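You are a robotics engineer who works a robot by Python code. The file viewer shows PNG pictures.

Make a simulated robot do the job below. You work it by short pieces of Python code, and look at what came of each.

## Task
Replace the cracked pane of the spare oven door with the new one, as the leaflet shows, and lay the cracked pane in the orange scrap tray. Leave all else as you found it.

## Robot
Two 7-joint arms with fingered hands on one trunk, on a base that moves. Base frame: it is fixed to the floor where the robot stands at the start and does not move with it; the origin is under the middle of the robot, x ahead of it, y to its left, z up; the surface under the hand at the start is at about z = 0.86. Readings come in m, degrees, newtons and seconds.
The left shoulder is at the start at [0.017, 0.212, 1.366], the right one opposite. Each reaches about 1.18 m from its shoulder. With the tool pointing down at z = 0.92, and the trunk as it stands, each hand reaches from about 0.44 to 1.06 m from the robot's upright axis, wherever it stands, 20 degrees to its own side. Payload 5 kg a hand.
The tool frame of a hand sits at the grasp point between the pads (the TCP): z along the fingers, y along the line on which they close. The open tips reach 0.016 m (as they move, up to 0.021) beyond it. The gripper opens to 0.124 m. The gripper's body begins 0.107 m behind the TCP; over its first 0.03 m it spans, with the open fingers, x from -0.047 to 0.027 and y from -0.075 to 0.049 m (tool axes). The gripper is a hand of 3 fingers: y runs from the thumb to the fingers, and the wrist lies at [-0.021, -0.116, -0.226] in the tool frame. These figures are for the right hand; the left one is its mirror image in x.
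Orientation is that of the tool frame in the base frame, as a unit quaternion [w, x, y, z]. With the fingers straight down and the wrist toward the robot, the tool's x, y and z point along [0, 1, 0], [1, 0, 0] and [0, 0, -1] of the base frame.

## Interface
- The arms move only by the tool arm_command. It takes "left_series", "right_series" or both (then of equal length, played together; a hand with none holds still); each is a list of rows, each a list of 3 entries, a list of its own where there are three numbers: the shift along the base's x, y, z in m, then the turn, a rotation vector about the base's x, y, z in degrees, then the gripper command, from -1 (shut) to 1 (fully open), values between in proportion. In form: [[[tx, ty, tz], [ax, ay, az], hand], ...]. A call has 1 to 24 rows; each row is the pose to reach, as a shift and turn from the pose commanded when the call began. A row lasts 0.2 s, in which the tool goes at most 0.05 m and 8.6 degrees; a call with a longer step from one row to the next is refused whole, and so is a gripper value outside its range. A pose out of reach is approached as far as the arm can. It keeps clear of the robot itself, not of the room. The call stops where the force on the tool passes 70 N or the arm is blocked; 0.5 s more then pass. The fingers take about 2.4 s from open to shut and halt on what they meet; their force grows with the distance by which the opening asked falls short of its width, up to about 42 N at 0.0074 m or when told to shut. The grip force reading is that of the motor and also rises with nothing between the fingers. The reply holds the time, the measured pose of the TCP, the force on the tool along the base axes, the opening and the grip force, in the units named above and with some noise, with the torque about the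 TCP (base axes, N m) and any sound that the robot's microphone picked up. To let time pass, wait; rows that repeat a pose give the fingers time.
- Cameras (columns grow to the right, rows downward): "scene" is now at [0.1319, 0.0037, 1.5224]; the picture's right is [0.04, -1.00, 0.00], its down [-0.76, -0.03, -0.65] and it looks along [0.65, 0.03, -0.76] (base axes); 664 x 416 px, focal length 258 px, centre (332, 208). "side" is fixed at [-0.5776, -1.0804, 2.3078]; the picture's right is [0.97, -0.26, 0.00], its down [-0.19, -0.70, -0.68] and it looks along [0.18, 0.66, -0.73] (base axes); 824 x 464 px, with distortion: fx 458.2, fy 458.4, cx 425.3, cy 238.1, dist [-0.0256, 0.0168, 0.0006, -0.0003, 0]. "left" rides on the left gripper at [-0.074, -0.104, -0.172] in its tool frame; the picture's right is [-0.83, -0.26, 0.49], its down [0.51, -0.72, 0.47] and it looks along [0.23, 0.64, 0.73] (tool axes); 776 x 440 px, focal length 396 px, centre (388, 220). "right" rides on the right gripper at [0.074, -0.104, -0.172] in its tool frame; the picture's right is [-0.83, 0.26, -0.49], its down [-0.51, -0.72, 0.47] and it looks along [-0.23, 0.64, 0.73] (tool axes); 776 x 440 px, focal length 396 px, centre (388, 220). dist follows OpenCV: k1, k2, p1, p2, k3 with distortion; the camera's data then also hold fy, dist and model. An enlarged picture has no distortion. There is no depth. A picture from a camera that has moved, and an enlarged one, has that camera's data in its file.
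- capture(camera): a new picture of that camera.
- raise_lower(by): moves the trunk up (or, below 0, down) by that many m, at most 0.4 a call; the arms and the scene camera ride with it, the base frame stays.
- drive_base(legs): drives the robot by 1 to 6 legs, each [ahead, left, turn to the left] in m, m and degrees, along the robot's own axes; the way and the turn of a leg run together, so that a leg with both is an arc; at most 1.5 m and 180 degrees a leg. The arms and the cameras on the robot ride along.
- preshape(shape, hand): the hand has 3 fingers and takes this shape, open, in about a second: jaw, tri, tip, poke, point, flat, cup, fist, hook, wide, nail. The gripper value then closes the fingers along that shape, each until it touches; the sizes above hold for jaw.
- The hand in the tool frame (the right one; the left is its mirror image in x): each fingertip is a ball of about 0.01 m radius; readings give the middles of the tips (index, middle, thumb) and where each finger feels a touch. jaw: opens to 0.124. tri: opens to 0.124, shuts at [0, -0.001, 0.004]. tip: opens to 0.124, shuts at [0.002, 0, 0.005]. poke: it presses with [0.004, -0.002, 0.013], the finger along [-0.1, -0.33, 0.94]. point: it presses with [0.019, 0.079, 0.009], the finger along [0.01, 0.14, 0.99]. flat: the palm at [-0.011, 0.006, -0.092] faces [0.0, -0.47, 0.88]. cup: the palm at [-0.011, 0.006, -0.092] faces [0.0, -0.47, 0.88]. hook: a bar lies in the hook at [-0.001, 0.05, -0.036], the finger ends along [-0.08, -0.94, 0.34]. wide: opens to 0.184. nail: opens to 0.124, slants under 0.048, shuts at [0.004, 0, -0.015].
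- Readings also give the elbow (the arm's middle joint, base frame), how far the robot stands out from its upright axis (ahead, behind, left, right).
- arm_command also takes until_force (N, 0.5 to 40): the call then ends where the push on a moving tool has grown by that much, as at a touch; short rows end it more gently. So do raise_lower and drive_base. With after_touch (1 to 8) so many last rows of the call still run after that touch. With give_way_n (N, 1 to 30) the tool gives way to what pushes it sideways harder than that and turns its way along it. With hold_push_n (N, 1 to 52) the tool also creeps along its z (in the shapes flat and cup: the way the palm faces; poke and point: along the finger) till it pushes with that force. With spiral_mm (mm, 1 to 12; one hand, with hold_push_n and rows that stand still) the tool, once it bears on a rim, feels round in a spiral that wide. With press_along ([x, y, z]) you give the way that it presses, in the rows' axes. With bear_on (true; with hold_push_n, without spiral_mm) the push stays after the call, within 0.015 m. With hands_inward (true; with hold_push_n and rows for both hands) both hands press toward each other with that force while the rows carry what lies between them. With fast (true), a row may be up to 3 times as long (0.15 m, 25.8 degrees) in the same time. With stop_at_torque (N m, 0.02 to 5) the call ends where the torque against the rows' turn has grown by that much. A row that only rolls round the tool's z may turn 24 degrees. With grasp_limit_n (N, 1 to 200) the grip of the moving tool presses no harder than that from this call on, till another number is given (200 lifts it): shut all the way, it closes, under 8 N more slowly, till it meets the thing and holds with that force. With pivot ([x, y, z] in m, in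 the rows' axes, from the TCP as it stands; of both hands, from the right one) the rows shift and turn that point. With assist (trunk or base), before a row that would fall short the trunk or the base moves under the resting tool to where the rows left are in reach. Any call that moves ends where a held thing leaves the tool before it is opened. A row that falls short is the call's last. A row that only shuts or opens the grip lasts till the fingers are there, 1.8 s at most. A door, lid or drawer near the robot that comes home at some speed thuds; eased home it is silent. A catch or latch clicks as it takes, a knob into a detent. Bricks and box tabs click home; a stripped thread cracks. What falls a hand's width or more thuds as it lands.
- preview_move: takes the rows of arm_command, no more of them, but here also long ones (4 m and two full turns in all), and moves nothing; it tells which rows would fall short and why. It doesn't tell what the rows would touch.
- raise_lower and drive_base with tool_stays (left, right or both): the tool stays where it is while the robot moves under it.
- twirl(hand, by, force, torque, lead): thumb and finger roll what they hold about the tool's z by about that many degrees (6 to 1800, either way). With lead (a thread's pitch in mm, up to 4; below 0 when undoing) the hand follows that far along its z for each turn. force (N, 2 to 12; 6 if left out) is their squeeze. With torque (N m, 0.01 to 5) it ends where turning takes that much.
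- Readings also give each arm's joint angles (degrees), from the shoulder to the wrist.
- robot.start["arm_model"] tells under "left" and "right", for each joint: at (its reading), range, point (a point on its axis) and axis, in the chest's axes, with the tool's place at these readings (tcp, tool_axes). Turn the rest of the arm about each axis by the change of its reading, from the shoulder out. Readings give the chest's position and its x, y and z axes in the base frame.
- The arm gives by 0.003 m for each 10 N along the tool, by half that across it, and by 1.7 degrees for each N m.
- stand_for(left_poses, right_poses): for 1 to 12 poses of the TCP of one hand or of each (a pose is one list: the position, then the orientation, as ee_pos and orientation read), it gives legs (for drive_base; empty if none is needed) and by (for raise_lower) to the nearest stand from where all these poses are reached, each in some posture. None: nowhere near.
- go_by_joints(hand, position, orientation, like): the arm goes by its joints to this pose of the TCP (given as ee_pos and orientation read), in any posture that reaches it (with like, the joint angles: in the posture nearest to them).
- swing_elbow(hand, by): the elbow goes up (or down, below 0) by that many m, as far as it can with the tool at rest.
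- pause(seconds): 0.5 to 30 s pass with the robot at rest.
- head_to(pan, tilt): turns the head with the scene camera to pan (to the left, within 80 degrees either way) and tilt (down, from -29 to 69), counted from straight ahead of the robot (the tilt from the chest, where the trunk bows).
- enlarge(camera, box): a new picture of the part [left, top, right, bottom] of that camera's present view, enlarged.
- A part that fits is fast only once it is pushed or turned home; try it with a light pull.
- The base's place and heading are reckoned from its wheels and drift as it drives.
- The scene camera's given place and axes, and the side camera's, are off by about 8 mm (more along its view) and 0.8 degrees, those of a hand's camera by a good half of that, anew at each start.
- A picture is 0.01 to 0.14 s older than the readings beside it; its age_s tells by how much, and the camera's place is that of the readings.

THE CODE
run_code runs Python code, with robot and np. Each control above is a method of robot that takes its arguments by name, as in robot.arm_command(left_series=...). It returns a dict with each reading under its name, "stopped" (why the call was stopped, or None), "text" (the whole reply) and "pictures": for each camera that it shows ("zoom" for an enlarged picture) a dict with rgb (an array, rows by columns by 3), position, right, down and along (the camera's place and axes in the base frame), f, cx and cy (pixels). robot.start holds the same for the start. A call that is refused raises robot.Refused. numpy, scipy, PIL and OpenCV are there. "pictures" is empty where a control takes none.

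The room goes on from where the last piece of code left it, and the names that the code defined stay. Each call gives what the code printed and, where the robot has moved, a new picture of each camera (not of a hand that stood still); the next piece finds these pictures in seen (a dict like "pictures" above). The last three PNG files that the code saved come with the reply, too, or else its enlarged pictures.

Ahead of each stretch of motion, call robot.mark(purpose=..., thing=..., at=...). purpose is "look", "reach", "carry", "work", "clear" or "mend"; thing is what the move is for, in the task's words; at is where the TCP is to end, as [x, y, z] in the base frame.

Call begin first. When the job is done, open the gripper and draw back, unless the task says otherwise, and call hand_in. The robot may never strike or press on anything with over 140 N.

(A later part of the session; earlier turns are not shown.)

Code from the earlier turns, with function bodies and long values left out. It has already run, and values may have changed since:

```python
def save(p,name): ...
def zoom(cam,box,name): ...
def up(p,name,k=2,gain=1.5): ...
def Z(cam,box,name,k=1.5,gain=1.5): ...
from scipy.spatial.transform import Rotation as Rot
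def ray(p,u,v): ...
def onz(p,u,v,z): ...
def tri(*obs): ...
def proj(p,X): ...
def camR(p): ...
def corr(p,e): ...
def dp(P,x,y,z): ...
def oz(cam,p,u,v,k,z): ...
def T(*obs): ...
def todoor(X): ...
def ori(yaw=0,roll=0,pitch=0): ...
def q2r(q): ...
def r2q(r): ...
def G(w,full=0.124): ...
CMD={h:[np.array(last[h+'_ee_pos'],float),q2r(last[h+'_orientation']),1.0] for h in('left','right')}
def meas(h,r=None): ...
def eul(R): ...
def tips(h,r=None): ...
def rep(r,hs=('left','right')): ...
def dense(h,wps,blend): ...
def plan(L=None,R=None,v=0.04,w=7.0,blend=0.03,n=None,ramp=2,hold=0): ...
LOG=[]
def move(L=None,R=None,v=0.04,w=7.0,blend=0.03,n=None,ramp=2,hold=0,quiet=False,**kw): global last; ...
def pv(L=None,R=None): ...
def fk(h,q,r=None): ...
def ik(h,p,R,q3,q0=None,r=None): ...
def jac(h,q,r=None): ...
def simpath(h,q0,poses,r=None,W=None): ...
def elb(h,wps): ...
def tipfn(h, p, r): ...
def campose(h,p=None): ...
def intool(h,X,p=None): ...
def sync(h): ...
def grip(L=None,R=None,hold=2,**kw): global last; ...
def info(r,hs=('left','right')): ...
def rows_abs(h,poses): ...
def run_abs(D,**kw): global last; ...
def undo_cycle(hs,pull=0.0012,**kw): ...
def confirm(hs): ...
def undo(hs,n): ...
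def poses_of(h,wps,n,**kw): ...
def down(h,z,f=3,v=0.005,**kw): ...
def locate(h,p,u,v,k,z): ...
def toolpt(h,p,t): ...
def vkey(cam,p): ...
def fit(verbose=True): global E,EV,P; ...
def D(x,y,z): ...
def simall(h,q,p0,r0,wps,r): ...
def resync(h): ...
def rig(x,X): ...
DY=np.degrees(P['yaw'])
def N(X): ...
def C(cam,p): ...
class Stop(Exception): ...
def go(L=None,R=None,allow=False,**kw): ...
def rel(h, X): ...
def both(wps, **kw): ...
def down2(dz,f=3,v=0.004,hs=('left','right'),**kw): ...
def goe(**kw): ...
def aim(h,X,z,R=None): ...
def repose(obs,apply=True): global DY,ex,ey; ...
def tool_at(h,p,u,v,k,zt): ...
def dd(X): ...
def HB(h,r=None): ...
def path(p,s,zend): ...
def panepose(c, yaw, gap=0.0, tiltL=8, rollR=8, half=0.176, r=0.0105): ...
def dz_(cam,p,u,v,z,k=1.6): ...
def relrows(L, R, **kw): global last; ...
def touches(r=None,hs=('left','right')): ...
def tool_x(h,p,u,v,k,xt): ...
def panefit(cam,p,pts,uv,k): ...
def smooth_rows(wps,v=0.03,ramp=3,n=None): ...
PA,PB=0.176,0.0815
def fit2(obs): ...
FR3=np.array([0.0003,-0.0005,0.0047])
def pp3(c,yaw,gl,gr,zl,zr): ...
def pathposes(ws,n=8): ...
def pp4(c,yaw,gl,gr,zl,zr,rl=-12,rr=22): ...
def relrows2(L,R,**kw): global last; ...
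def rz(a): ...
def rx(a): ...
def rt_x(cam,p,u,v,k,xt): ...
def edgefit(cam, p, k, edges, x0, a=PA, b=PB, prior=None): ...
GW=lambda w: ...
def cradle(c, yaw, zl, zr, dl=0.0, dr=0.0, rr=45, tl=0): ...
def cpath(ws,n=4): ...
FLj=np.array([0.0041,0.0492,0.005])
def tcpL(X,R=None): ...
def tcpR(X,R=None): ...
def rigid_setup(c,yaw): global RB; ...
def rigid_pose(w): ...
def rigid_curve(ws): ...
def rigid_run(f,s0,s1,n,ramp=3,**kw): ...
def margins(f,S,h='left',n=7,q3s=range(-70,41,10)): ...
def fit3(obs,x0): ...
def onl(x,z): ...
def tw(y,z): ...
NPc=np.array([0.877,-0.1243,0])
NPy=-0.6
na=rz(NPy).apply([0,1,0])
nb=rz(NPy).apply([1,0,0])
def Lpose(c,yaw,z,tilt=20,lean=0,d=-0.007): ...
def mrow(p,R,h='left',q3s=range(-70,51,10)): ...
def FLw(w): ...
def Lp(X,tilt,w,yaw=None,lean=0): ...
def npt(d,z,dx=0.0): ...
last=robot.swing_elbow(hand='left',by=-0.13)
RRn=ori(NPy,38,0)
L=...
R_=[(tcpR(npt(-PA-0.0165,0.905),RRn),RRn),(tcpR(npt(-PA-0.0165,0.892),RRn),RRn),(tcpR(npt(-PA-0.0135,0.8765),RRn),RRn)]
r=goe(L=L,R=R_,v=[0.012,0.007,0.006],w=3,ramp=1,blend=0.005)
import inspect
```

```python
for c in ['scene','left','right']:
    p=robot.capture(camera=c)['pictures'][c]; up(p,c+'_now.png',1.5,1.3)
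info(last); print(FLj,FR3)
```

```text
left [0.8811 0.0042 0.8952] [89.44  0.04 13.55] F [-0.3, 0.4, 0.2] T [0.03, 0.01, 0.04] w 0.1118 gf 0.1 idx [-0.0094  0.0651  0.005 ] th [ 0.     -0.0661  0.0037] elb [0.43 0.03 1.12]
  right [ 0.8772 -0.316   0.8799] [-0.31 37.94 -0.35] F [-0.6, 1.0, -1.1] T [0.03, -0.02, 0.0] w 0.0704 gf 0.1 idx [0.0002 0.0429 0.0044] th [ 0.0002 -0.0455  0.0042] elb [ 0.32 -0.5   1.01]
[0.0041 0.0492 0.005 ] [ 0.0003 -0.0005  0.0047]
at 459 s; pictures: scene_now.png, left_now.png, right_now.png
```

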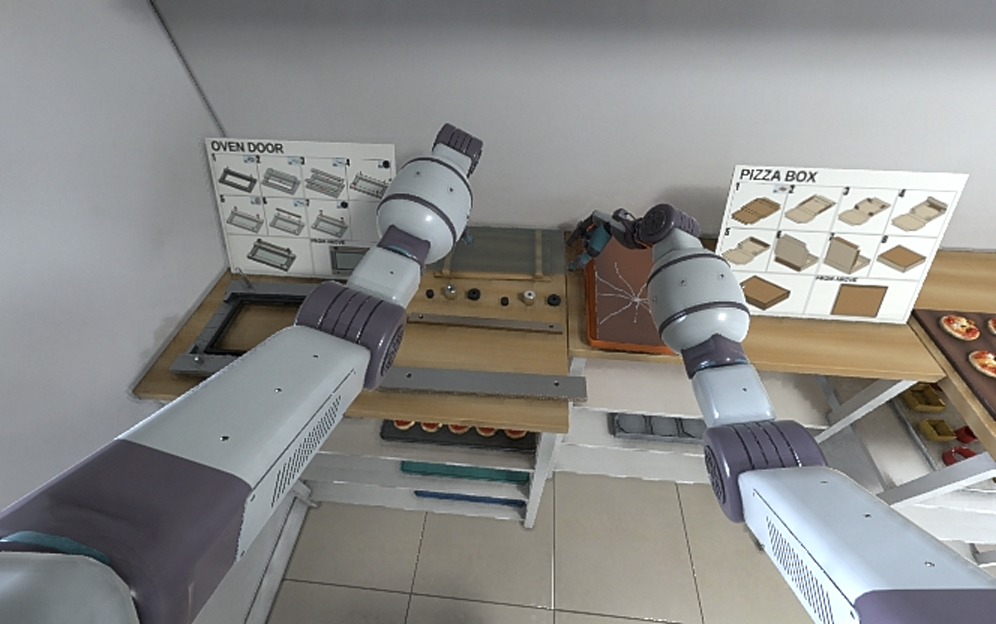

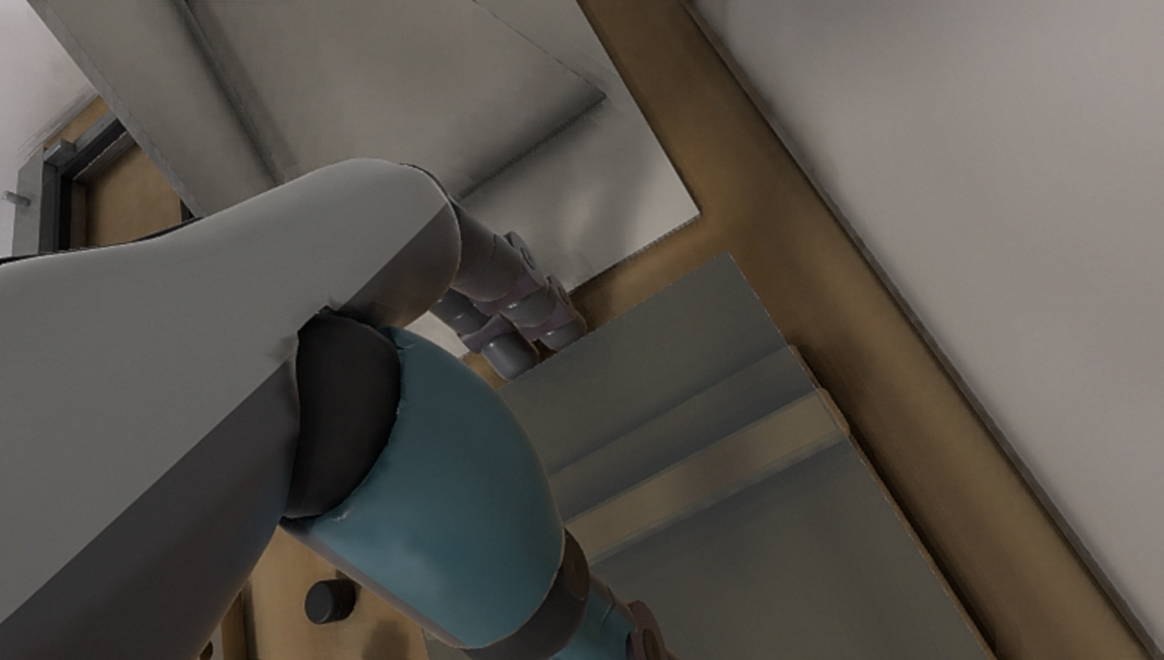

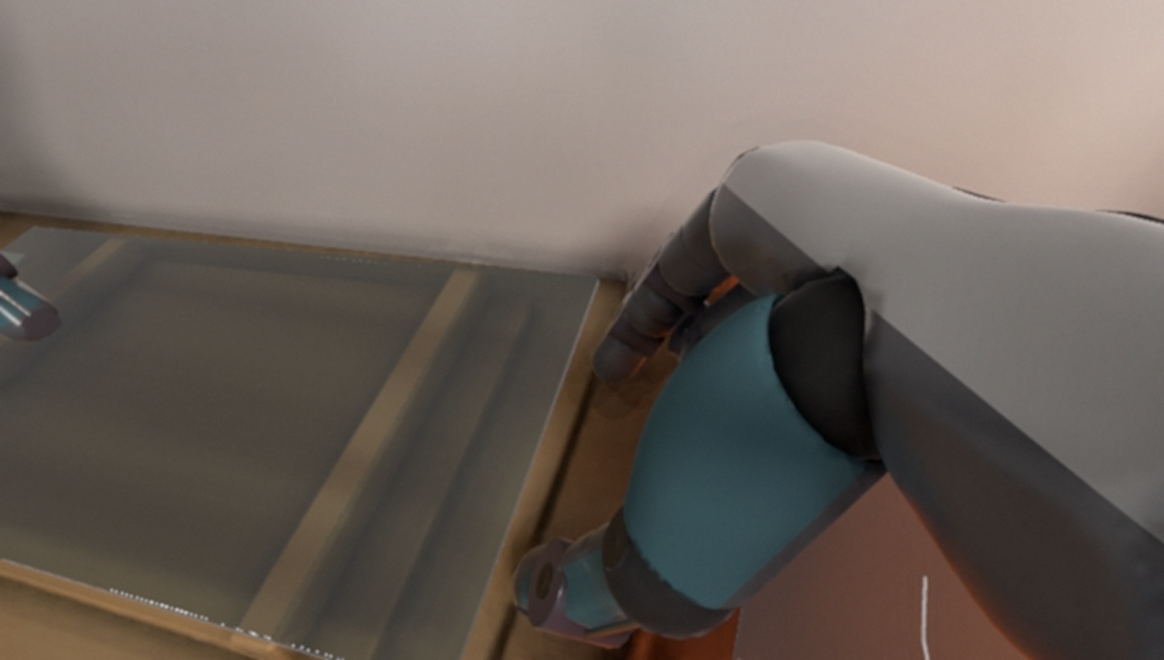

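```python
XL0=CMD['left'][0]+CMD['left'][1].apply(FLw(0.11)); XR0=CMD['right'][0]+CMD['right'][1].apply(FR3)
dL0=(XL0-NPc)@na; dR0=(XR0-NPc)@na; print(XL0,XR0,dL0,dR0,(XL0-NPc)@nb,(XR0-NPc)@nb)
dxL=(XL0-NPc)@nb; dxR=(XR0-NPc)@nb
RRn=ori(NPy,39,0)
robot.mark(purpose='reach',thing='new pane',at=Lp(npt(PA+0.004,0.875,dxL),21,0.08)[0].tolist())
n=8; Ls=[];Rs=[]
for i in range(n):
    t=(i+1)/n; t=t*t*(3-2*t)
    Ls.append(Lp(npt(dL0+(PA+0.004-dL0)*t,XL0[2],dxL),14+7*t,0.11-0.03*t))
    Rr=ori(NPy,38+t,0); Rs.append((tcpR(npt(dR0+0.008*t,XR0[2],dxR),Rr),Rr,CMD['right'][2]))
Ls+=[Ls[-1]]*2; Rs+=[Rs[-1]]*2
r=run_abs({'left':Ls,'right':Rs}); info(r); touches()
```

```text
[0.876  0.0645 0.8745] [ 0.875  -0.3138  0.8765] 0.18879999999999997 -0.18949999999999997 -0.0030000000000000083 1.431146867680866e-17
  left [0.8823 0.0124 0.8969] [89.48  0.   20.68] F [0.09, 0.81, -0.52] T [0.01, -0.01, 0.04] w 0.0792 gf 0.1 idx [-0.0079  0.05    0.0048] th [-0.0007 -0.0509  0.0036] elb [0.42 0.04 1.12]
  right [ 0.874  -0.3087  0.8788] [-0.46 38.9  -0.15] F [-0.05, -1.75, -1.1] T [-0.02, -0.01, 0.01] w 0.0698 gf 0.2 idx [-0.0004  0.0449  0.0047] th [-0.0011 -0.046   0.0041] elb [ 0.31 -0.49  1.01]
   > right_touch: [[0.009, 0.0466, 0.0018], -, [0.0081, -0.0468, 0.0015]]
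   right touch [ 0.9205 -0.3014  0.8849] offset [1.7 5.5 8.2] elev 54.8
   right touch [ 0.8271 -0.3014  0.8845] offset [-0.8  5.5  7.8] elev 54.4
at 461 s; pictures: scene, right, left, side
```

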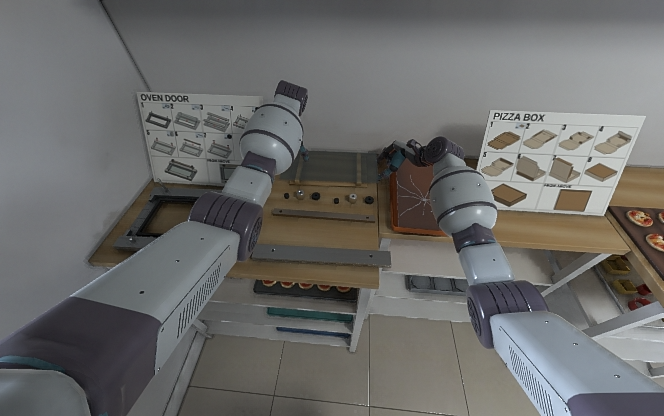

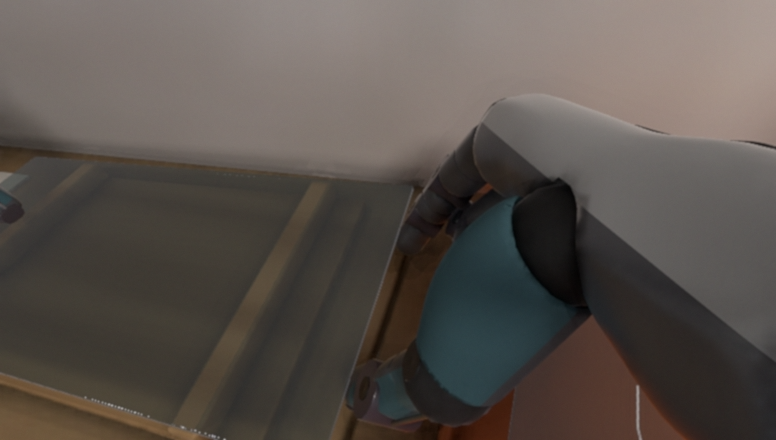

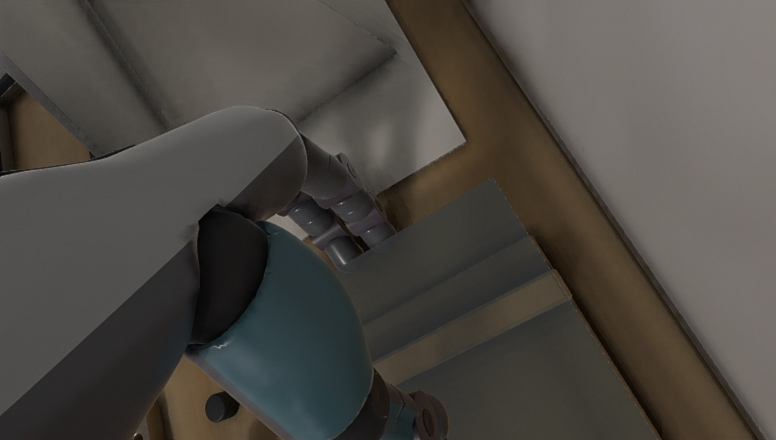

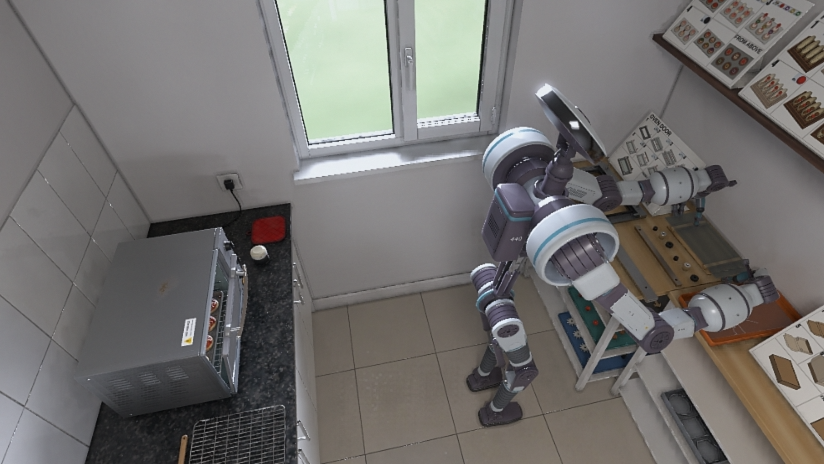

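```python
robot.mark(purpose='reach',thing='new pane',at=(CMD['left'][0]-0.010*na).tolist())
n=6; Ls=[];Rs=[]
dL1=PA+0.004; dR1=dR0+0.008
for i in range(n):
    t=(i+1)/n
    Ls.append(Lp(npt(dL1-0.011*t,0.875,dxL),21+t,0.08))
    Rr=ori(NPy,39+t,0); Rs.append((tcpR(npt(dR1+0.008*t,XR0[2],dxR),Rr),Rr,CMD['right'][2]))
Ls+=[Ls[-1]]*2; Rs+=[Rs[-1]]*2
r=run_abs({'left':Ls,'right':Rs}); info(r); touches()
```

```text
left [0.882  0.0047 0.8964] [89.7  -0.08 21.55] F [0.21, 9.77, -2.5] T [-0.04, 0.0, 0.06] w 0.0804 gf 0.0 idx [-0.0087  0.0526  0.0049] th [-0.0007 -0.0509  0.0036] elb [0.42 0.04 1.12]
  right [ 0.8753 -0.3055  0.8805] [-0.43 39.83 -0.14] F [-0.48, -9.87, -2.56] T [0.02, -0.05, -0.01] w 0.0717 gf 0.0 idx [-0.0004  0.0449  0.0047] th [-0.0011 -0.046   0.0041] elb [ 0.32 -0.49  1.01]
   > left_touch: [[-0.0089, 0.0484, -0.0065], [0.0162, 0.0481, -0.0068], -]
   > right_touch: [[0.0078, 0.0475, 0.0015], -, [0.0075, -0.0468, -0.0006]]
   left touch [0.8903 0.0525 0.8874] offset [ 0.2  0.3 12.1] elev 88.3
   left touch [0.8652 0.0524 0.8879] offset [-0.3  3.2 10.9] elev 73.4
   right touch [ 0.9244 -0.2975  0.8849] offset [2.6 4.2 7.7] elev 57.2
   right touch [ 0.83   -0.2982  0.8861] offset [-0.8  3.6  9.1] elev 68.0
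at 463 s; pictures: scene, right, left, side
```

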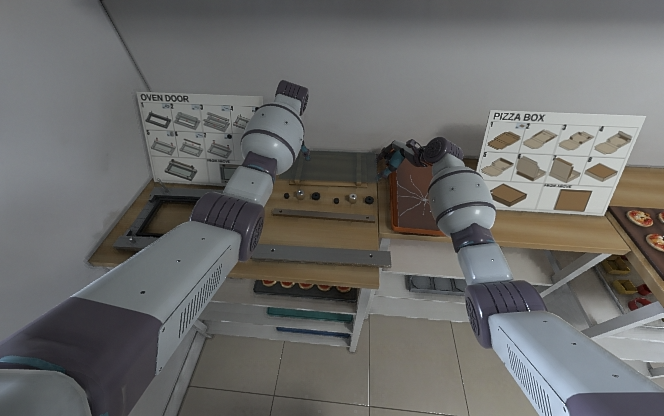

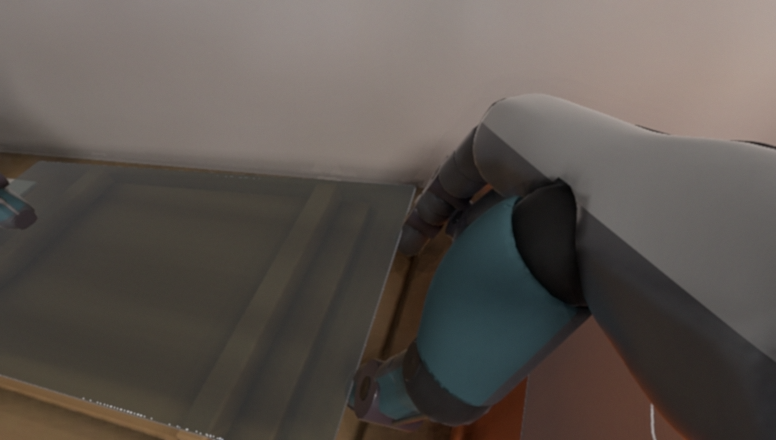

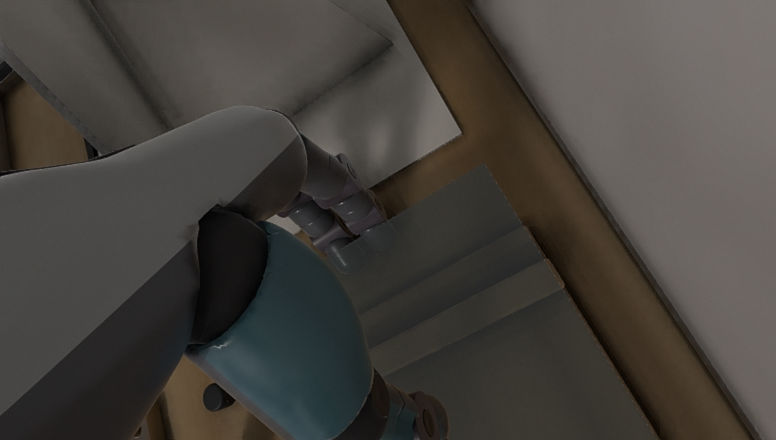

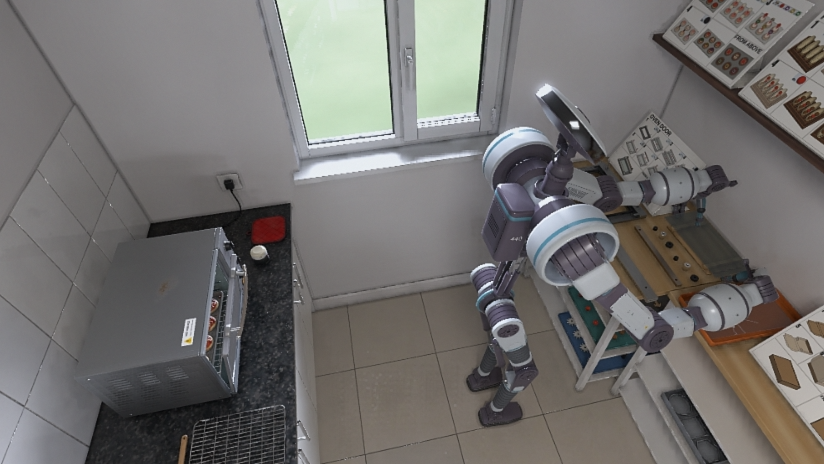

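```python
for r in LOG[-22:]:
    try:
        print(r['clock'] if 'clock' in r else '', 'L',np.round(r['left_ee_pos'],3),r.get('left_mean force',r['left_force']),r.get('left_touch'),r['left_grip_width'],'\n      R',np.round(r['right_ee_pos'],3),r.get('right_mean force',r['right_force']),r.get('right_touch'),r['right_grip_width'])
    except Exception as e: print('x',e)
```

```text
387.2 L [0.6   0.331 0.96 ] [0.2, 0.4, 0.2] None 0.0397 
      R [0.606 0.066 0.871] [-1.3, 0.0, 1.2] [None, None, [-0.0006, -0.0821, -0.0143]] 0.1726
389.5 L [0.6   0.331 0.96 ] [-0.1, 0.0, -0.3] None 0.0397 
      R [ 0.6   -0.12   0.931] [-0.3, 0.1, 0.1] None 0.1707
402.1 L [0.621 0.267 0.906] [-0.1, 0.1, -1.0] None 0.0817 
      R [ 0.598 -0.138  0.88 ] [-0.1, 0.5, 0.4] None 0.0413
405.5 L [0.621 0.266 0.899] [-0.13, -0.13, -0.04] None 0.0817 
      R [ 0.602 -0.072  0.879] [-0.22, -0.41, -0.36] None 0.0349
408.6 L [0.62  0.238 0.899] [0.8, 12.27, -2.65] [[-0.01, 0.05, -0.0127], None, None] 0.0807 
      R [ 0.6   -0.065  0.878] [-1.31, -11.84, -2.03] [[0.0072, 0.0376, -0.0054], None, [0.0059, -0.036, -0.0001]] 0.0469
412.2 L [0.622 0.238 0.93 ] [0.21, 13.19, -3.11] [[-0.0084, 0.0488, -0.0108], None, None] 0.0824 
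      R [ 0.603 -0.063  0.913] [-0.19, -13.01, -0.61] [[0.0089, 0.0377, -0.0097], None, [0.0082, -0.0325, -0.0068]] 0.0462
416.8 L [0.634 0.052 0.935] [1.4, 11.2, -2.5] [[-0.0087, 0.048, -0.0118], None, None] 0.0811 
      R [ 0.57  -0.24   0.918] [-2.1, -10.7, -2.4] [[0.0084, 0.0502, -0.0085], None, [0.0072, -0.0485, -0.0142]] 0.0661
421.6 L [ 0.725 -0.148  0.936] [10.8, 6.7, -2.8] [[-0.0104, 0.0482, -0.012], None, None] 0.081 
      R [ 0.461 -0.289  0.919] [-11.0, -6.8, -2.6] [[0.0074, 0.0512, -0.0092], None, [0.0072, -0.0496, -0.0142]] 0.0663
427.0 L [ 0.797 -0.425  0.936] [14.8, -1.0, -3.5] [[-0.0097, 0.0482, -0.0129], None, None] 0.0809 
      R [ 0.499 -0.401  0.919] [-13.7, 1.2, -2.6] [[0.0074, 0.0526, -0.0109], None, [0.007, -0.0501, -0.0145]] 0.0674
429.6 L [ 0.797 -0.427  0.903] [13.1, -0.4, -1.8] [[-0.01, 0.0475, -0.0143], None, None] 0.0804 
      R [ 0.501 -0.402  0.868] [-13.4, 0.2, -3.9] [[0.0092, 0.0522, -0.0124], None, [0.0067, -0.05, -0.0149]] 0.0673
431.7 L [ 0.793 -0.429  0.9  ] [0.9, -0.6, -2.3] [[-0.0093, 0.0438, -0.0082], None, None] 0.0811 
      R [ 0.483 -0.399  0.862] [-0.4, 0.3, 0.1] None 0.0687
434.2 L [ 0.816 -0.428  0.895] [0.3, 1.0, -0.9] None 0.0815 
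      R [ 0.482 -0.399  0.862] [-0.1, -0.3, 0.2] None 0.0687
437.8 L [ 0.878 -0.035  0.947] [0.5, 0.5, -0.3] None 0.0814 
      R [ 0.465 -0.405  0.903] [0.3, 0.4, 0.3] None 0.0685
441.8 L [ 0.877 -0.036  0.946] [-0.5, -0.5, 0.9] None 0.0814 
      R [ 0.596 -0.412  0.904] [-1.4, 0.3, 3.0] [None, None, [-0.0074, -0.0503, 0.0147]] 0.0698
444.7 L [ 0.877 -0.036  0.947] [-0.6, -0.5, 0.3] None 0.0814 
      R [ 0.593 -0.413  0.9  ] [-2.2, 0.1, -0.5] [[0.004, 0.047, 0.0162], None, [0.002, -0.052, 0.0159]] 0.0696
449.1 L [ 0.878 -0.036  0.947] [0.6, -0.2, 0.8] None 0.0814 
      R [ 0.813 -0.509  0.889] [-0.7, 0.6, 1.0] None 0.0691
451.6 L [ 0.878 -0.035  0.946] [-0.7, 0.5, 0.1] None 0.0814 
      R [ 0.812 -0.544  0.889] [-0.2, 1.7, -0.4] [None, None, [-0.0088, -0.0463, 0.0063]] 0.0705
454.4 L [ 0.877 -0.036  0.946] [-0.2, -1.1, 0.2] None 0.0814 
      R [ 0.873 -0.319  0.922] [-0.4, 0.0, -0.5] None 0.0704
456.3 L [ 0.877 -0.035  0.945] [0.4, 0.6, 1.4] None 0.0814 
      R [ 0.873 -0.32   0.921] [-1.1, 0.3, -0.1] None 0.0704
458.6 L [0.881 0.004 0.895] [-0.3, 0.4, 0.2] None 0.1118 
      R [ 0.877 -0.316  0.88 ] [-0.6, 1.0, -1.1] None 0.0704
461.1 L [0.881 0.011 0.897] [0.09, 0.81, -0.52] None 0.0792 
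      R [ 0.874 -0.309  0.881] [-0.05, -1.75, -1.1] [[0.009, 0.0466, 0.0018], None, [0.0081, -0.0468, 0.0015]] 0.0698
463.2 L [0.881 0.005 0.899] [0.21, 9.77, -2.5] [[-0.0089, 0.0484, -0.0065], [0.0162, 0.0481, -0.0068], None] 0.0804 
      R [ 0.877 -0.304  0.881] [-0.48, -9.87, -2.56] [[0.0078, 0.0475, 0.0015], None, [0.0075, -0.0468, -0.0006]] 0.0717
at 463 s; pictures: none, as the robot has not moved
```

```python
robot.mark(purpose='reach',thing='new pane',at=(CMD['right'][0]+0.005*na).tolist())
n=5; pL,RL,gL=CMD['left']; pR,RR,gR=CMD['right']
Ls=[(pL-na*0.003*(i+1)/n,RL,gL) for i in range(n)]; Rs=[(pR+na*0.005*(i+1)/n,RR,gR) for i in range(n)]
Ls+=[Ls[-1]]*2; Rs+=[Rs[-1]]*2
r=run_abs({'left':Ls,'right':Rs}); info(r); touches()
```

```text
left [0.8825 0.0049 0.8971] [89.96 -0.01 21.51] F [0.59, 13.83, -2.64] T [-0.01, 0.02, 0.11] w 0.0791 gf 0.1 idx [-0.0096  0.0502  0.0053] th [-0.0007 -0.0509  0.0036] elb [0.42 0.04 1.12]
  right [ 0.8767 -0.3022  0.8791] [-0.59 39.9  -0.17] F [-0.58, -13.77, -2.19] T [0.06, -0.04, -0.03] w 0.0725 gf 6.5 idx [-0.0007  0.0448  0.0054] th [-0.002  -0.0458  0.0042] elb [ 0.32 -0.48  1.01]
   > left_touch: [[-0.0103, 0.0494, -0.0114], -, -]
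   > right_touch: [[0.0069, 0.0471, -0.0002], -, [0.0069, -0.0471, -0.0008]]
   left touch [0.8915 0.0547 0.8916] offset [ 0.7  5.4 15.8] elev 70.9
   right touch [ 0.9248 -0.2963  0.8837] offset [2.3 2.2 9.2] elev 70.7
   right touch [ 0.8306 -0.2955  0.8841] offset [-1.3  3.6  9.5] elev 68.0
at 465 s; pictures: scene, right, side
```

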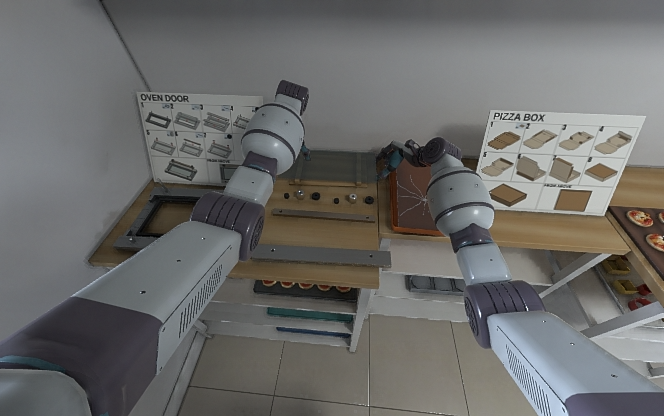

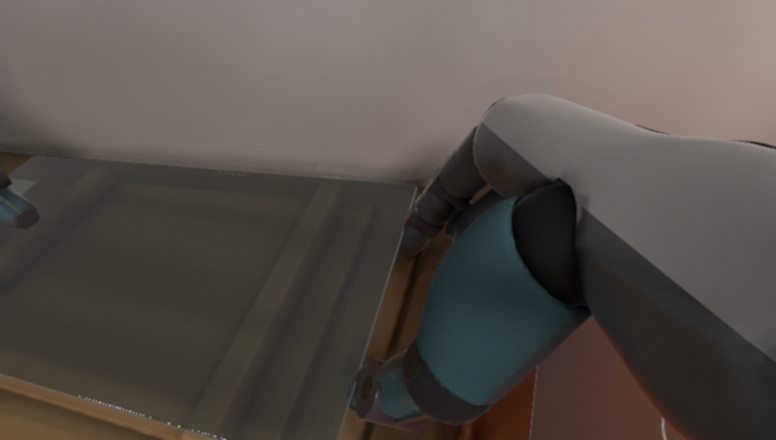

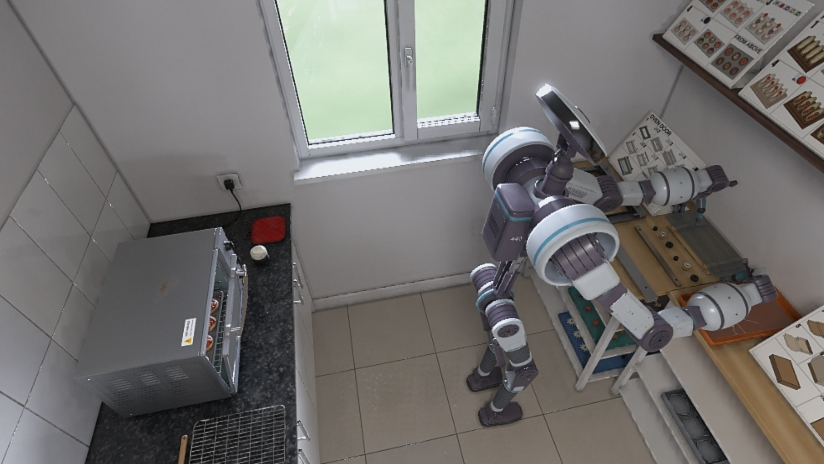

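```python
am=robot.start['arm_model']
print(am['left']['range'],am['right']['range'])
rigid_setup([0.877,-0.1225,0.887],NPy)
def chk(ws,n=24):
    f,S=rigid_curve(ws); ps=[rigid_pose(f(s)) for s in np.linspace(0,S,n*3)]
    for h in ('left','right'):
        o=simpath(h,last[h+'_joint angles'],[p[h] for p in ps]); rg=np.array(am[h]['range'])
        for (q,pts),s in list(zip(o,np.linspace(0,S,n*3)))[::6]+[(o[-1],S)]:
            print(h,np.round(f(s),3),q.round(0),'margin',np.minimum(q-rg[:,0],rg[:,1]-q).min().round(0),'elb',pts[3].round(2))
    return f,S
WS=[(0.877,-0.1225,0,NPy),(0.877,-0.128,0.03,NPy),(0.86,-0.155,0.036,NPy),(0.76,-0.16,0.036,NPy),(0.66,-0.11,0.036,NPy),(0.612,-0.02,0.036,DY),(0.612,0.15,0.036,DY),(0.616,0.285,0.036,DY)]
f,S=chk(WS); print(S)
```

```text
[[-66.0, 170.0], [-23.0, 147.0], [-147.0, 147.0], [2.0, 144.0], [-164.0, 164.0], [-115.0, 115.0], [-172.0, 172.0]] [[-66.0, 170.0], [-23.0, 147.0], [-147.0, 147.0], [2.0, 144.0], [-164.0, 164.0], [-115.0, 115.0], [-172.0, 172.0]]
left [ 0.877 -0.122  0.    -0.6  ] [  63.    2.  -15.   47.   -2. -101.   96.] margin 14.0 elb [0.42 0.04 1.11]
left [ 0.864 -0.153  0.036 -0.6  ] [  62.    1.  -15.   54.   -2. -107.   97.] margin 8.0 elb [0.42 0.03 1.11]
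left [ 0.811 -0.159  0.036 -0.6  ] [  55.    2.  -15.   68.   -3. -114.   98.] margin 1.0 elb [0.38 0.04 1.06]
left [ 0.75  -0.159  0.036 -0.6  ] [  48.    3.  -16.   82.   -3. -121.   98.] margin -6.0 elb [0.34 0.05 1.01]
left [ 0.694 -0.137  0.036 -0.6  ] [  41.    6.  -15.   93.   -2. -125.   97.] margin -10.0 elb [0.3  0.07 0.98]
left [ 0.651 -0.101  0.036 -0.627] [  37.    9.  -13.  101.   -1. -128.   96.] margin -13.0 elb [0.26 0.1  0.96]
left [ 0.619 -0.05   0.036 -1.028] [  33.   13.   -9.  106.    1. -128.   93.] margin -13.0 elb [0.23 0.14 0.95]
left [ 0.612  0.005  0.036 -1.153] [  31.   17.   -5.  106.    4. -127.   90.] margin -12.0 elb [0.22 0.17 0.96]
left [ 0.612  0.062  0.036 -1.153] [  31.   21.   -2.  105.    6. -125.   87.] margin -10.0 elb [0.21 0.2  0.97]
left [ 0.612  0.121  0.036 -1.153] [  30.   24.    2.  102.    9. -122.   83.] margin -7.0 elb [0.2  0.23 0.98]
left [ 0.612  0.179  0.036 -1.153] [  30.   28.    5.   99.   11. -119.   80.] margin -4.0 elb [0.2  0.26 0.99]
left [ 0.614  0.237  0.036 -1.153] [  31.   31.    8.   94.   13. -116.   76.] margin -1.0 elb [0.2  0.28 1.  ]
left [ 0.616  0.285  0.036 -1.153] [  31.   34.   10.   90.   14. -113.   73.] margin 2.0 elb [0.2  0.3  1.02]
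right [ 0.877 -0.122  0.    -0.6  ] [ 45.  12. -11.  65.  49. -57.  12.] margin 35.0 elb [ 0.32 -0.48  1.01]
right [ 0.864 -0.153  0.036 -0.6  ] [ 44.  15. -10.  71.  50. -61.  14.] margin 38.0 elb [ 0.31 -0.51  1.01]
right [ 0.811 -0.159  0.036 -0.6  ] [ 37.  17.  -9.  81.  49. -63.  18.] margin 40.0 elb [ 0.26 -0.53  0.98]
right [ 0.75  -0.159  0.036 -0.6  ] [ 30.  19.  -8.  92.  49. -65.  21.] margin 42.0 elb [ 0.21 -0.54  0.96]
right [ 0.694 -0.137  0.036 -0.6  ] [ 24.  19.  -7. 102.  46. -66.  26.] margin 42.0 elb [ 0.16 -0.54  0.94]
right [ 0.651 -0.101  0.036 -0.627] [ 19.  17.  -9. 108.  41. -67.  29.] margin 36.0 elb [ 0.13 -0.53  0.92]
right [ 0.619 -0.05   0.036 -1.028] [ 16.  14. -12. 114.  35. -67.  33.] margin 30.0 elb [ 0.1  -0.5   0.91]
right [ 0.612  0.005  0.036 -1.153] [ 16.  10. -16. 114.  28. -67.  36.] margin 30.0 elb [ 0.1  -0.46  0.9 ]
right [ 0.612  0.062  0.036 -1.153] [ 17.   5. -20. 112.  22. -67.  38.] margin 28.0 elb [ 0.11 -0.42  0.9 ]
right [ 0.612  0.121  0.036 -1.153] [ 18.   0. -23. 110.  16. -67.  40.] margin 23.0 elb [ 0.12 -0.38  0.9 ]
right [ 0.612  0.179  0.036 -1.153] [ 19.  -4. -27. 107.  11. -66.  42.] margin 19.0 elb [ 0.13 -0.34  0.91]
right [ 0.614  0.237  0.036 -1.153] [ 20.  -9. -30. 102.   6. -64.  44.] margin 14.0 elb [ 0.13 -0.3   0.91]
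right [ 0.616  0.285  0.036 -1.153] [ 21. -13. -32.  98.   2. -63.  46.] margin 10.0 elb [ 0.14 -0.27  0.92]
0.6831107630520973
at 465 s; pictures: none, as the robot has not moved
```

```python
CL0=CMD['left'][0]+CMD['left'][1].apply([-0.0095,0.047,-0.0114])   # left index contact
RB['CL']=CL0
def rigid_pose(w):
    # w = centre x, y, dz, yaw, lean of the left hand
    Rz=rz(w[3]-RB['yaw']); c=np.array([w[0],w[1],RB['c'][2]+w[2]]); out={}
    for h,(p,R) in RB['P'].items():
        if h=='left' and len(w)>4:
            ax=rz(RB['yaw']).apply([0,1,0]); Q=Rot.from_rotvec(-np.radians(w[4])*ax); p=RB['CL']+Q.apply(p-RB['CL']); R=Q*R
        out[h]=(c+Rz.apply(p-RB['c']),Rz*R)
    return out
WS=[(0.877,-0.1225,0,NPy,0),(0.877,-0.128,0.03,NPy,0),(0.86,-0.155,0.042,NPy,3),(0.76,-0.16,0.042,NPy,13),(0.66,-0.11,0.042,NPy,20),(0.612,-0.02,0.042,DY,20),(0.612,0.15,0.042,DY,15),(0.616,0.285,0.036,DY,8)]
f,S=chk(WS); print(S)
ps=[rigid_pose(f(s)) for s in np.linspace(0,S,21)[1:]]
pv(L=[p['left'] for p in ps],R=[p['right'] for p in ps])
```

```text
left [ 0.877 -0.122  0.    -0.6    0.   ] [  63.    2.  -15.   47.   -2. -101.   96.] margin 14.0 elb [0.42 0.04 1.11]
left [ 0.864 -0.152  0.041 -0.6    2.296] [  61.    1.  -15.   57.   -3. -107.   98.] margin 8.0 elb [0.41 0.03 1.1 ]
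left [ 0.813 -0.159  0.042 -0.6    8.31 ] [  50.    3.  -16.   76.   -4. -110.  100.] margin 5.0 elb [0.36 0.05 1.03]
left [ 0.751 -0.159  0.042 -0.6   13.71 ] [  41.    5.  -16.   92.   -5. -112.  102.] margin 3.0 elb [0.29 0.06 0.98]
left [ 0.695 -0.137  0.042 -0.6   18.347] [  33.    8.  -15.  105.   -6. -111.  102.] margin 4.0 elb [0.23 0.09 0.95]
left [ 0.652 -0.102  0.042 -0.624 20.   ] [  27.   11.  -13.  113.   -4. -111.  101.] margin 4.0 elb [0.19 0.12 0.93]
left [ 0.619 -0.051  0.042 -1.023 20.   ] [  23.   15.   -8.  118.   -1. -111.   99.] margin 4.0 elb [0.16 0.15 0.93]
left [ 0.612  0.004  0.042 -1.153 19.82 ] [  21.   19.   -3.  118.    3. -109.   96.] margin 6.0 elb [0.14 0.18 0.93]
left [ 0.612  0.062  0.042 -1.153 18.363] [  21.   22.    2.  116.    8. -108.   92.] margin 7.0 elb [0.14 0.21 0.94]
left [ 0.612  0.121  0.042 -1.153 16.135] [  21.   25.    6.  112.   11. -108.   89.] margin 7.0 elb [0.14 0.24 0.95]
left [ 0.612  0.179  0.042 -1.153 13.791] [  22.   29.    9.  107.   15. -107.   85.] margin 8.0 elb [0.14 0.26 0.97]
left [ 0.614  0.237  0.039 -1.153 10.848] [  24.   32.   11.  101.   17. -107.   81.] margin 8.0 elb [0.15 0.29 0.99]
left [ 0.616  0.285  0.036 -1.153  8.   ] [  26.   35.   12.   95.   18. -106.   77.] margin 9.0 elb [0.16 0.31 1.01]
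right [ 0.877 -0.122  0.    -0.6    0.   ] [ 45.  12. -11.  65.  49. -57.  12.] margin 35.0 elb [ 0.32 -0.48  1.01]
right [ 0.864 -0.152  0.041 -0.6    2.296] [ 44.  15. -10.  71.  50. -61.  14.] margin 38.0 elb [ 0.31 -0.51  1.01]
right [ 0.813 -0.159  0.042 -0.6    8.31 ] [ 38.  17.  -9.  82.  49. -64.  18.] margin 40.0 elb [ 0.26 -0.53  0.98]
right [ 0.751 -0.159  0.042 -0.6   13.71 ] [ 30.  19.  -8.  92.  49. -65.  22.] margin 42.0 elb [ 0.21 -0.54  0.96]
right [ 0.695 -0.137  0.042 -0.6   18.347] [ 24.  19.  -7. 102.  46. -66.  26.] margin 42.0 elb [ 0.16 -0.54  0.94]
right [ 0.652 -0.102  0.042 -0.624 20.   ] [ 20.  17.  -9. 109.  42. -67.  30.] margin 35.0 elb [ 0.13 -0.53  0.92]
right [ 0.619 -0.051  0.042 -1.023 20.   ] [ 16.  14. -12. 114.  35. -68.  34.] margin 30.0 elb [ 0.11 -0.5   0.91]
right [ 0.612  0.004  0.042 -1.153 19.82 ] [ 17.  10. -16. 114.  29. -68.  37.] margin 30.0 elb [ 0.11 -0.46  0.9 ]
right [ 0.612  0.062  0.042 -1.153 18.363] [ 18.   5. -20. 113.  22. -68.  39.] margin 28.0 elb [ 0.12 -0.42  0.9 ]
right [ 0.612  0.121  0.042 -1.153 16.135] [ 18.   0. -24. 110.  16. -67.  41.] margin 23.0 elb [ 0.12 -0.38  0.9 ]
right [ 0.612  0.179  0.042 -1.153 13.791] [ 19.  -4. -27. 107.  11. -66.  43.] margin 19.0 elb [ 0.13 -0.34  0.91]
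right [ 0.614  0.237  0.039 -1.153 10.848] [ 21.  -9. -30. 102.   6. -65.  45.] margin 14.0 elb [ 0.14 -0.3   0.91]
right [ 0.616  0.285  0.036 -1.153  8.   ] [ 22. -13. -32.  98.   2. -63.  47.] margin 10.0 elb [ 0.14 -0.27  0.92]
0.684866727140698
every row is in reach
left fingertips at the last pose, as now bent (base frame): [[0.633, 0.449, 0.912], [0.608, 0.45, 0.908], [0.617, 0.357, 0.949]]
right fingertips at the last pose, as now bent (base frame): [[0.658, 0.113, 0.912], [0.608, 0.065, 0.951], [0.567, 0.114, 0.912]]
at 465 s; pictures: scene, side
```

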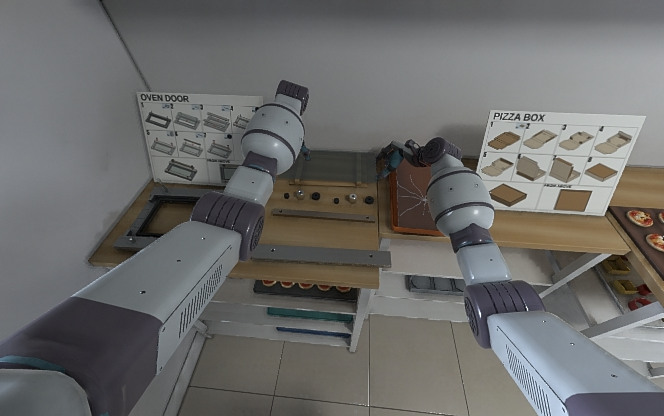

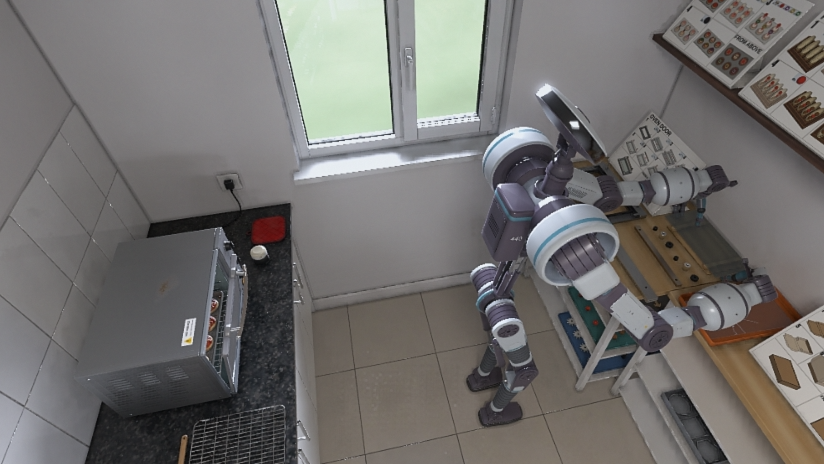

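```python
WS=[(0.877,-0.1225,0,NPy,0),(0.877,-0.127,0.032,NPy,1),(0.86,-0.155,0.045,NPy,6),(0.76,-0.16,0.046,NPy,17),(0.66,-0.115,0.046,NPy,24),(0.612,-0.03,0.046,DY,24),(0.612,0.15,0.044,DY,17),(0.616,0.285,0.036,DY,8)]
f,S=rigid_curve(WS); print(S)
s1=0.125
print(f(s1))
robot.mark(purpose='carry',thing='new pane',at=rigid_pose(f(s1))['right'][0].tolist())
r=rigid_run(f,0,s1,17,ramp=4); print(last['left_joint angles'],last['right_joint angles'])
```

```text
0.6914268636007865
[ 0.806  -0.1592  0.0458 -0.6    12.8876]
  left [ 0.8092 -0.0344  0.9387] [ 89.77 -12.71  21.53] F [0.4, 9.9, -2.0] T [-0.08, 0.04, 0.09] w 0.0794 gf 0.1 idx [-0.0079  0.0501  0.0048] th [-0.0007 -0.0509  0.0036] elb [0.34 0.05 1.01]
  right [ 0.8041 -0.3369  0.9231] [-0.94 39.98 -0.06] F [0.0, -9.9, -2.4] T [0.08, -0.04, -0.21] w 0.0642 gf 0.7 idx [-0.0013  0.0422  0.005 ] th [-0.0034 -0.0437  0.0034] elb [ 0.26 -0.54  0.98]
   > left_touch: [[-0.0097, 0.0487, -0.0113], -, -]
   > right_touch: [[0.0083, 0.0484, -0.0079], -, [0.0066, -0.0463, -0.0076]]
   left touch [0.8204 0.014  0.9352] offset [-1.6  4.6 15.5] elev 72.5
   right touch [ 0.8542 -0.3363  0.9368] offset [ 6.2 -1.  16.1] elev 68.7
   right touch [ 0.7595 -0.3355  0.9354] offset [-2.6  0.7 14.9] elev 79.8
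[47.7, 3.9, -15.9, 81.3, -5.1, -108.3, 101.2] [37.3, 17.9, -9.5, 83.1, 49.5, -63.4, 19.4]
at 469 s; pictures: scene, right, left, side
```

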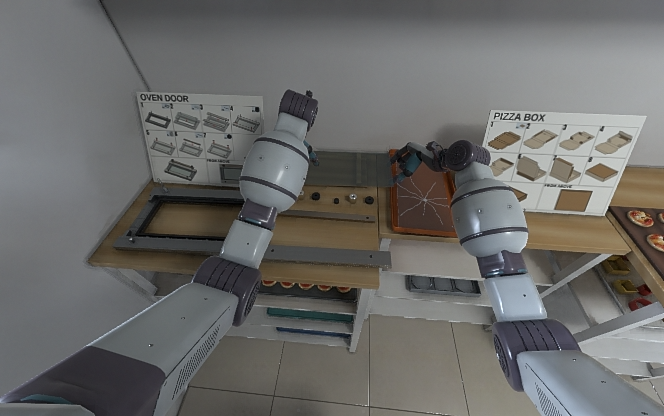

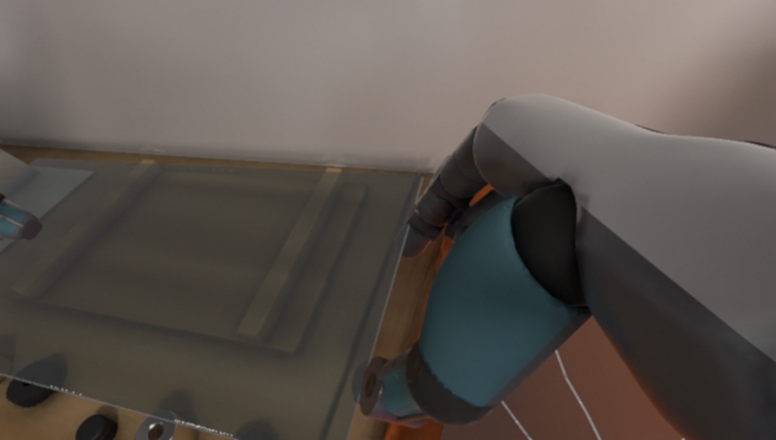

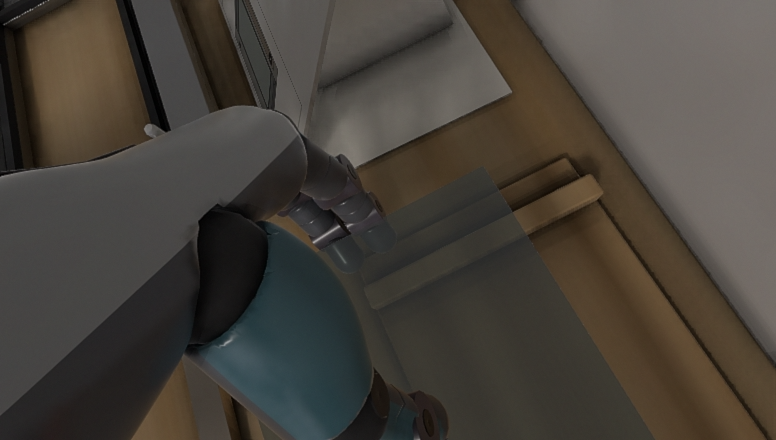

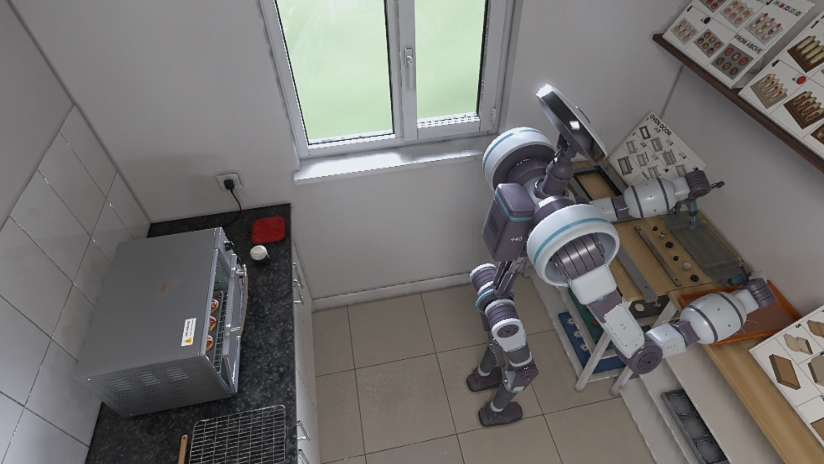

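```python
s2=0.40; print(f(s2))
robot.mark(purpose='carry',thing='new pane',at=rigid_pose(f(s2))['right'][0].tolist())
r=rigid_run(f,s1,s2,24,ramp=3); print(last['left_joint angles'],last['right_joint angles'])
```

```text
[ 0.612  -0.0076  0.046  -1.1528 23.7997]
  left [0.6153 0.1152 0.9389] [ 89.29 -23.61  21.74] F [0.1, 10.5, -2.3] T [-0.12, 0.03, 0.13] w 0.0789 gf 0.1 idx [-0.0081  0.0496  0.0053] th [-0.0007 -0.0509  0.0036] elb [0.13 0.25 0.96]
  right [ 0.61   -0.1843  0.9243] [-1.21 39.96 -0.26] F [0.3, -10.7, -2.4] T [0.12, -0.03, -0.25] w 0.0651 gf 0.9 idx [-0.001   0.0442  0.0054] th [-0.0034 -0.0437  0.0034] elb [ 0.11 -0.49  0.91]
   > left_touch: [[-0.01, 0.0488, -0.0127], -, -]
   > right_touch: [[0.0077, 0.0509, -0.009], -, [0.0052, -0.0466, -0.0084]]
   left touch [0.6273 0.1663 0.9377] offset [-5.   6.  16.3] elev 64.4
   right touch [ 0.661  -0.1858  0.9368] offset [ 6.6 -2.7 16.6] elev 66.7
   right touch [ 0.5635 -0.1851  0.9346] offset [-2.9 -0.9 14.6] elev 78.1
[20.8, 28.5, -11.1, 119.7, 10.7, -104.8, 109.4] [17.2, 13.0, -16.4, 114.9, 30.4, -67.1, 38.6]
at 474 s; pictures: scene, right, left, side
```

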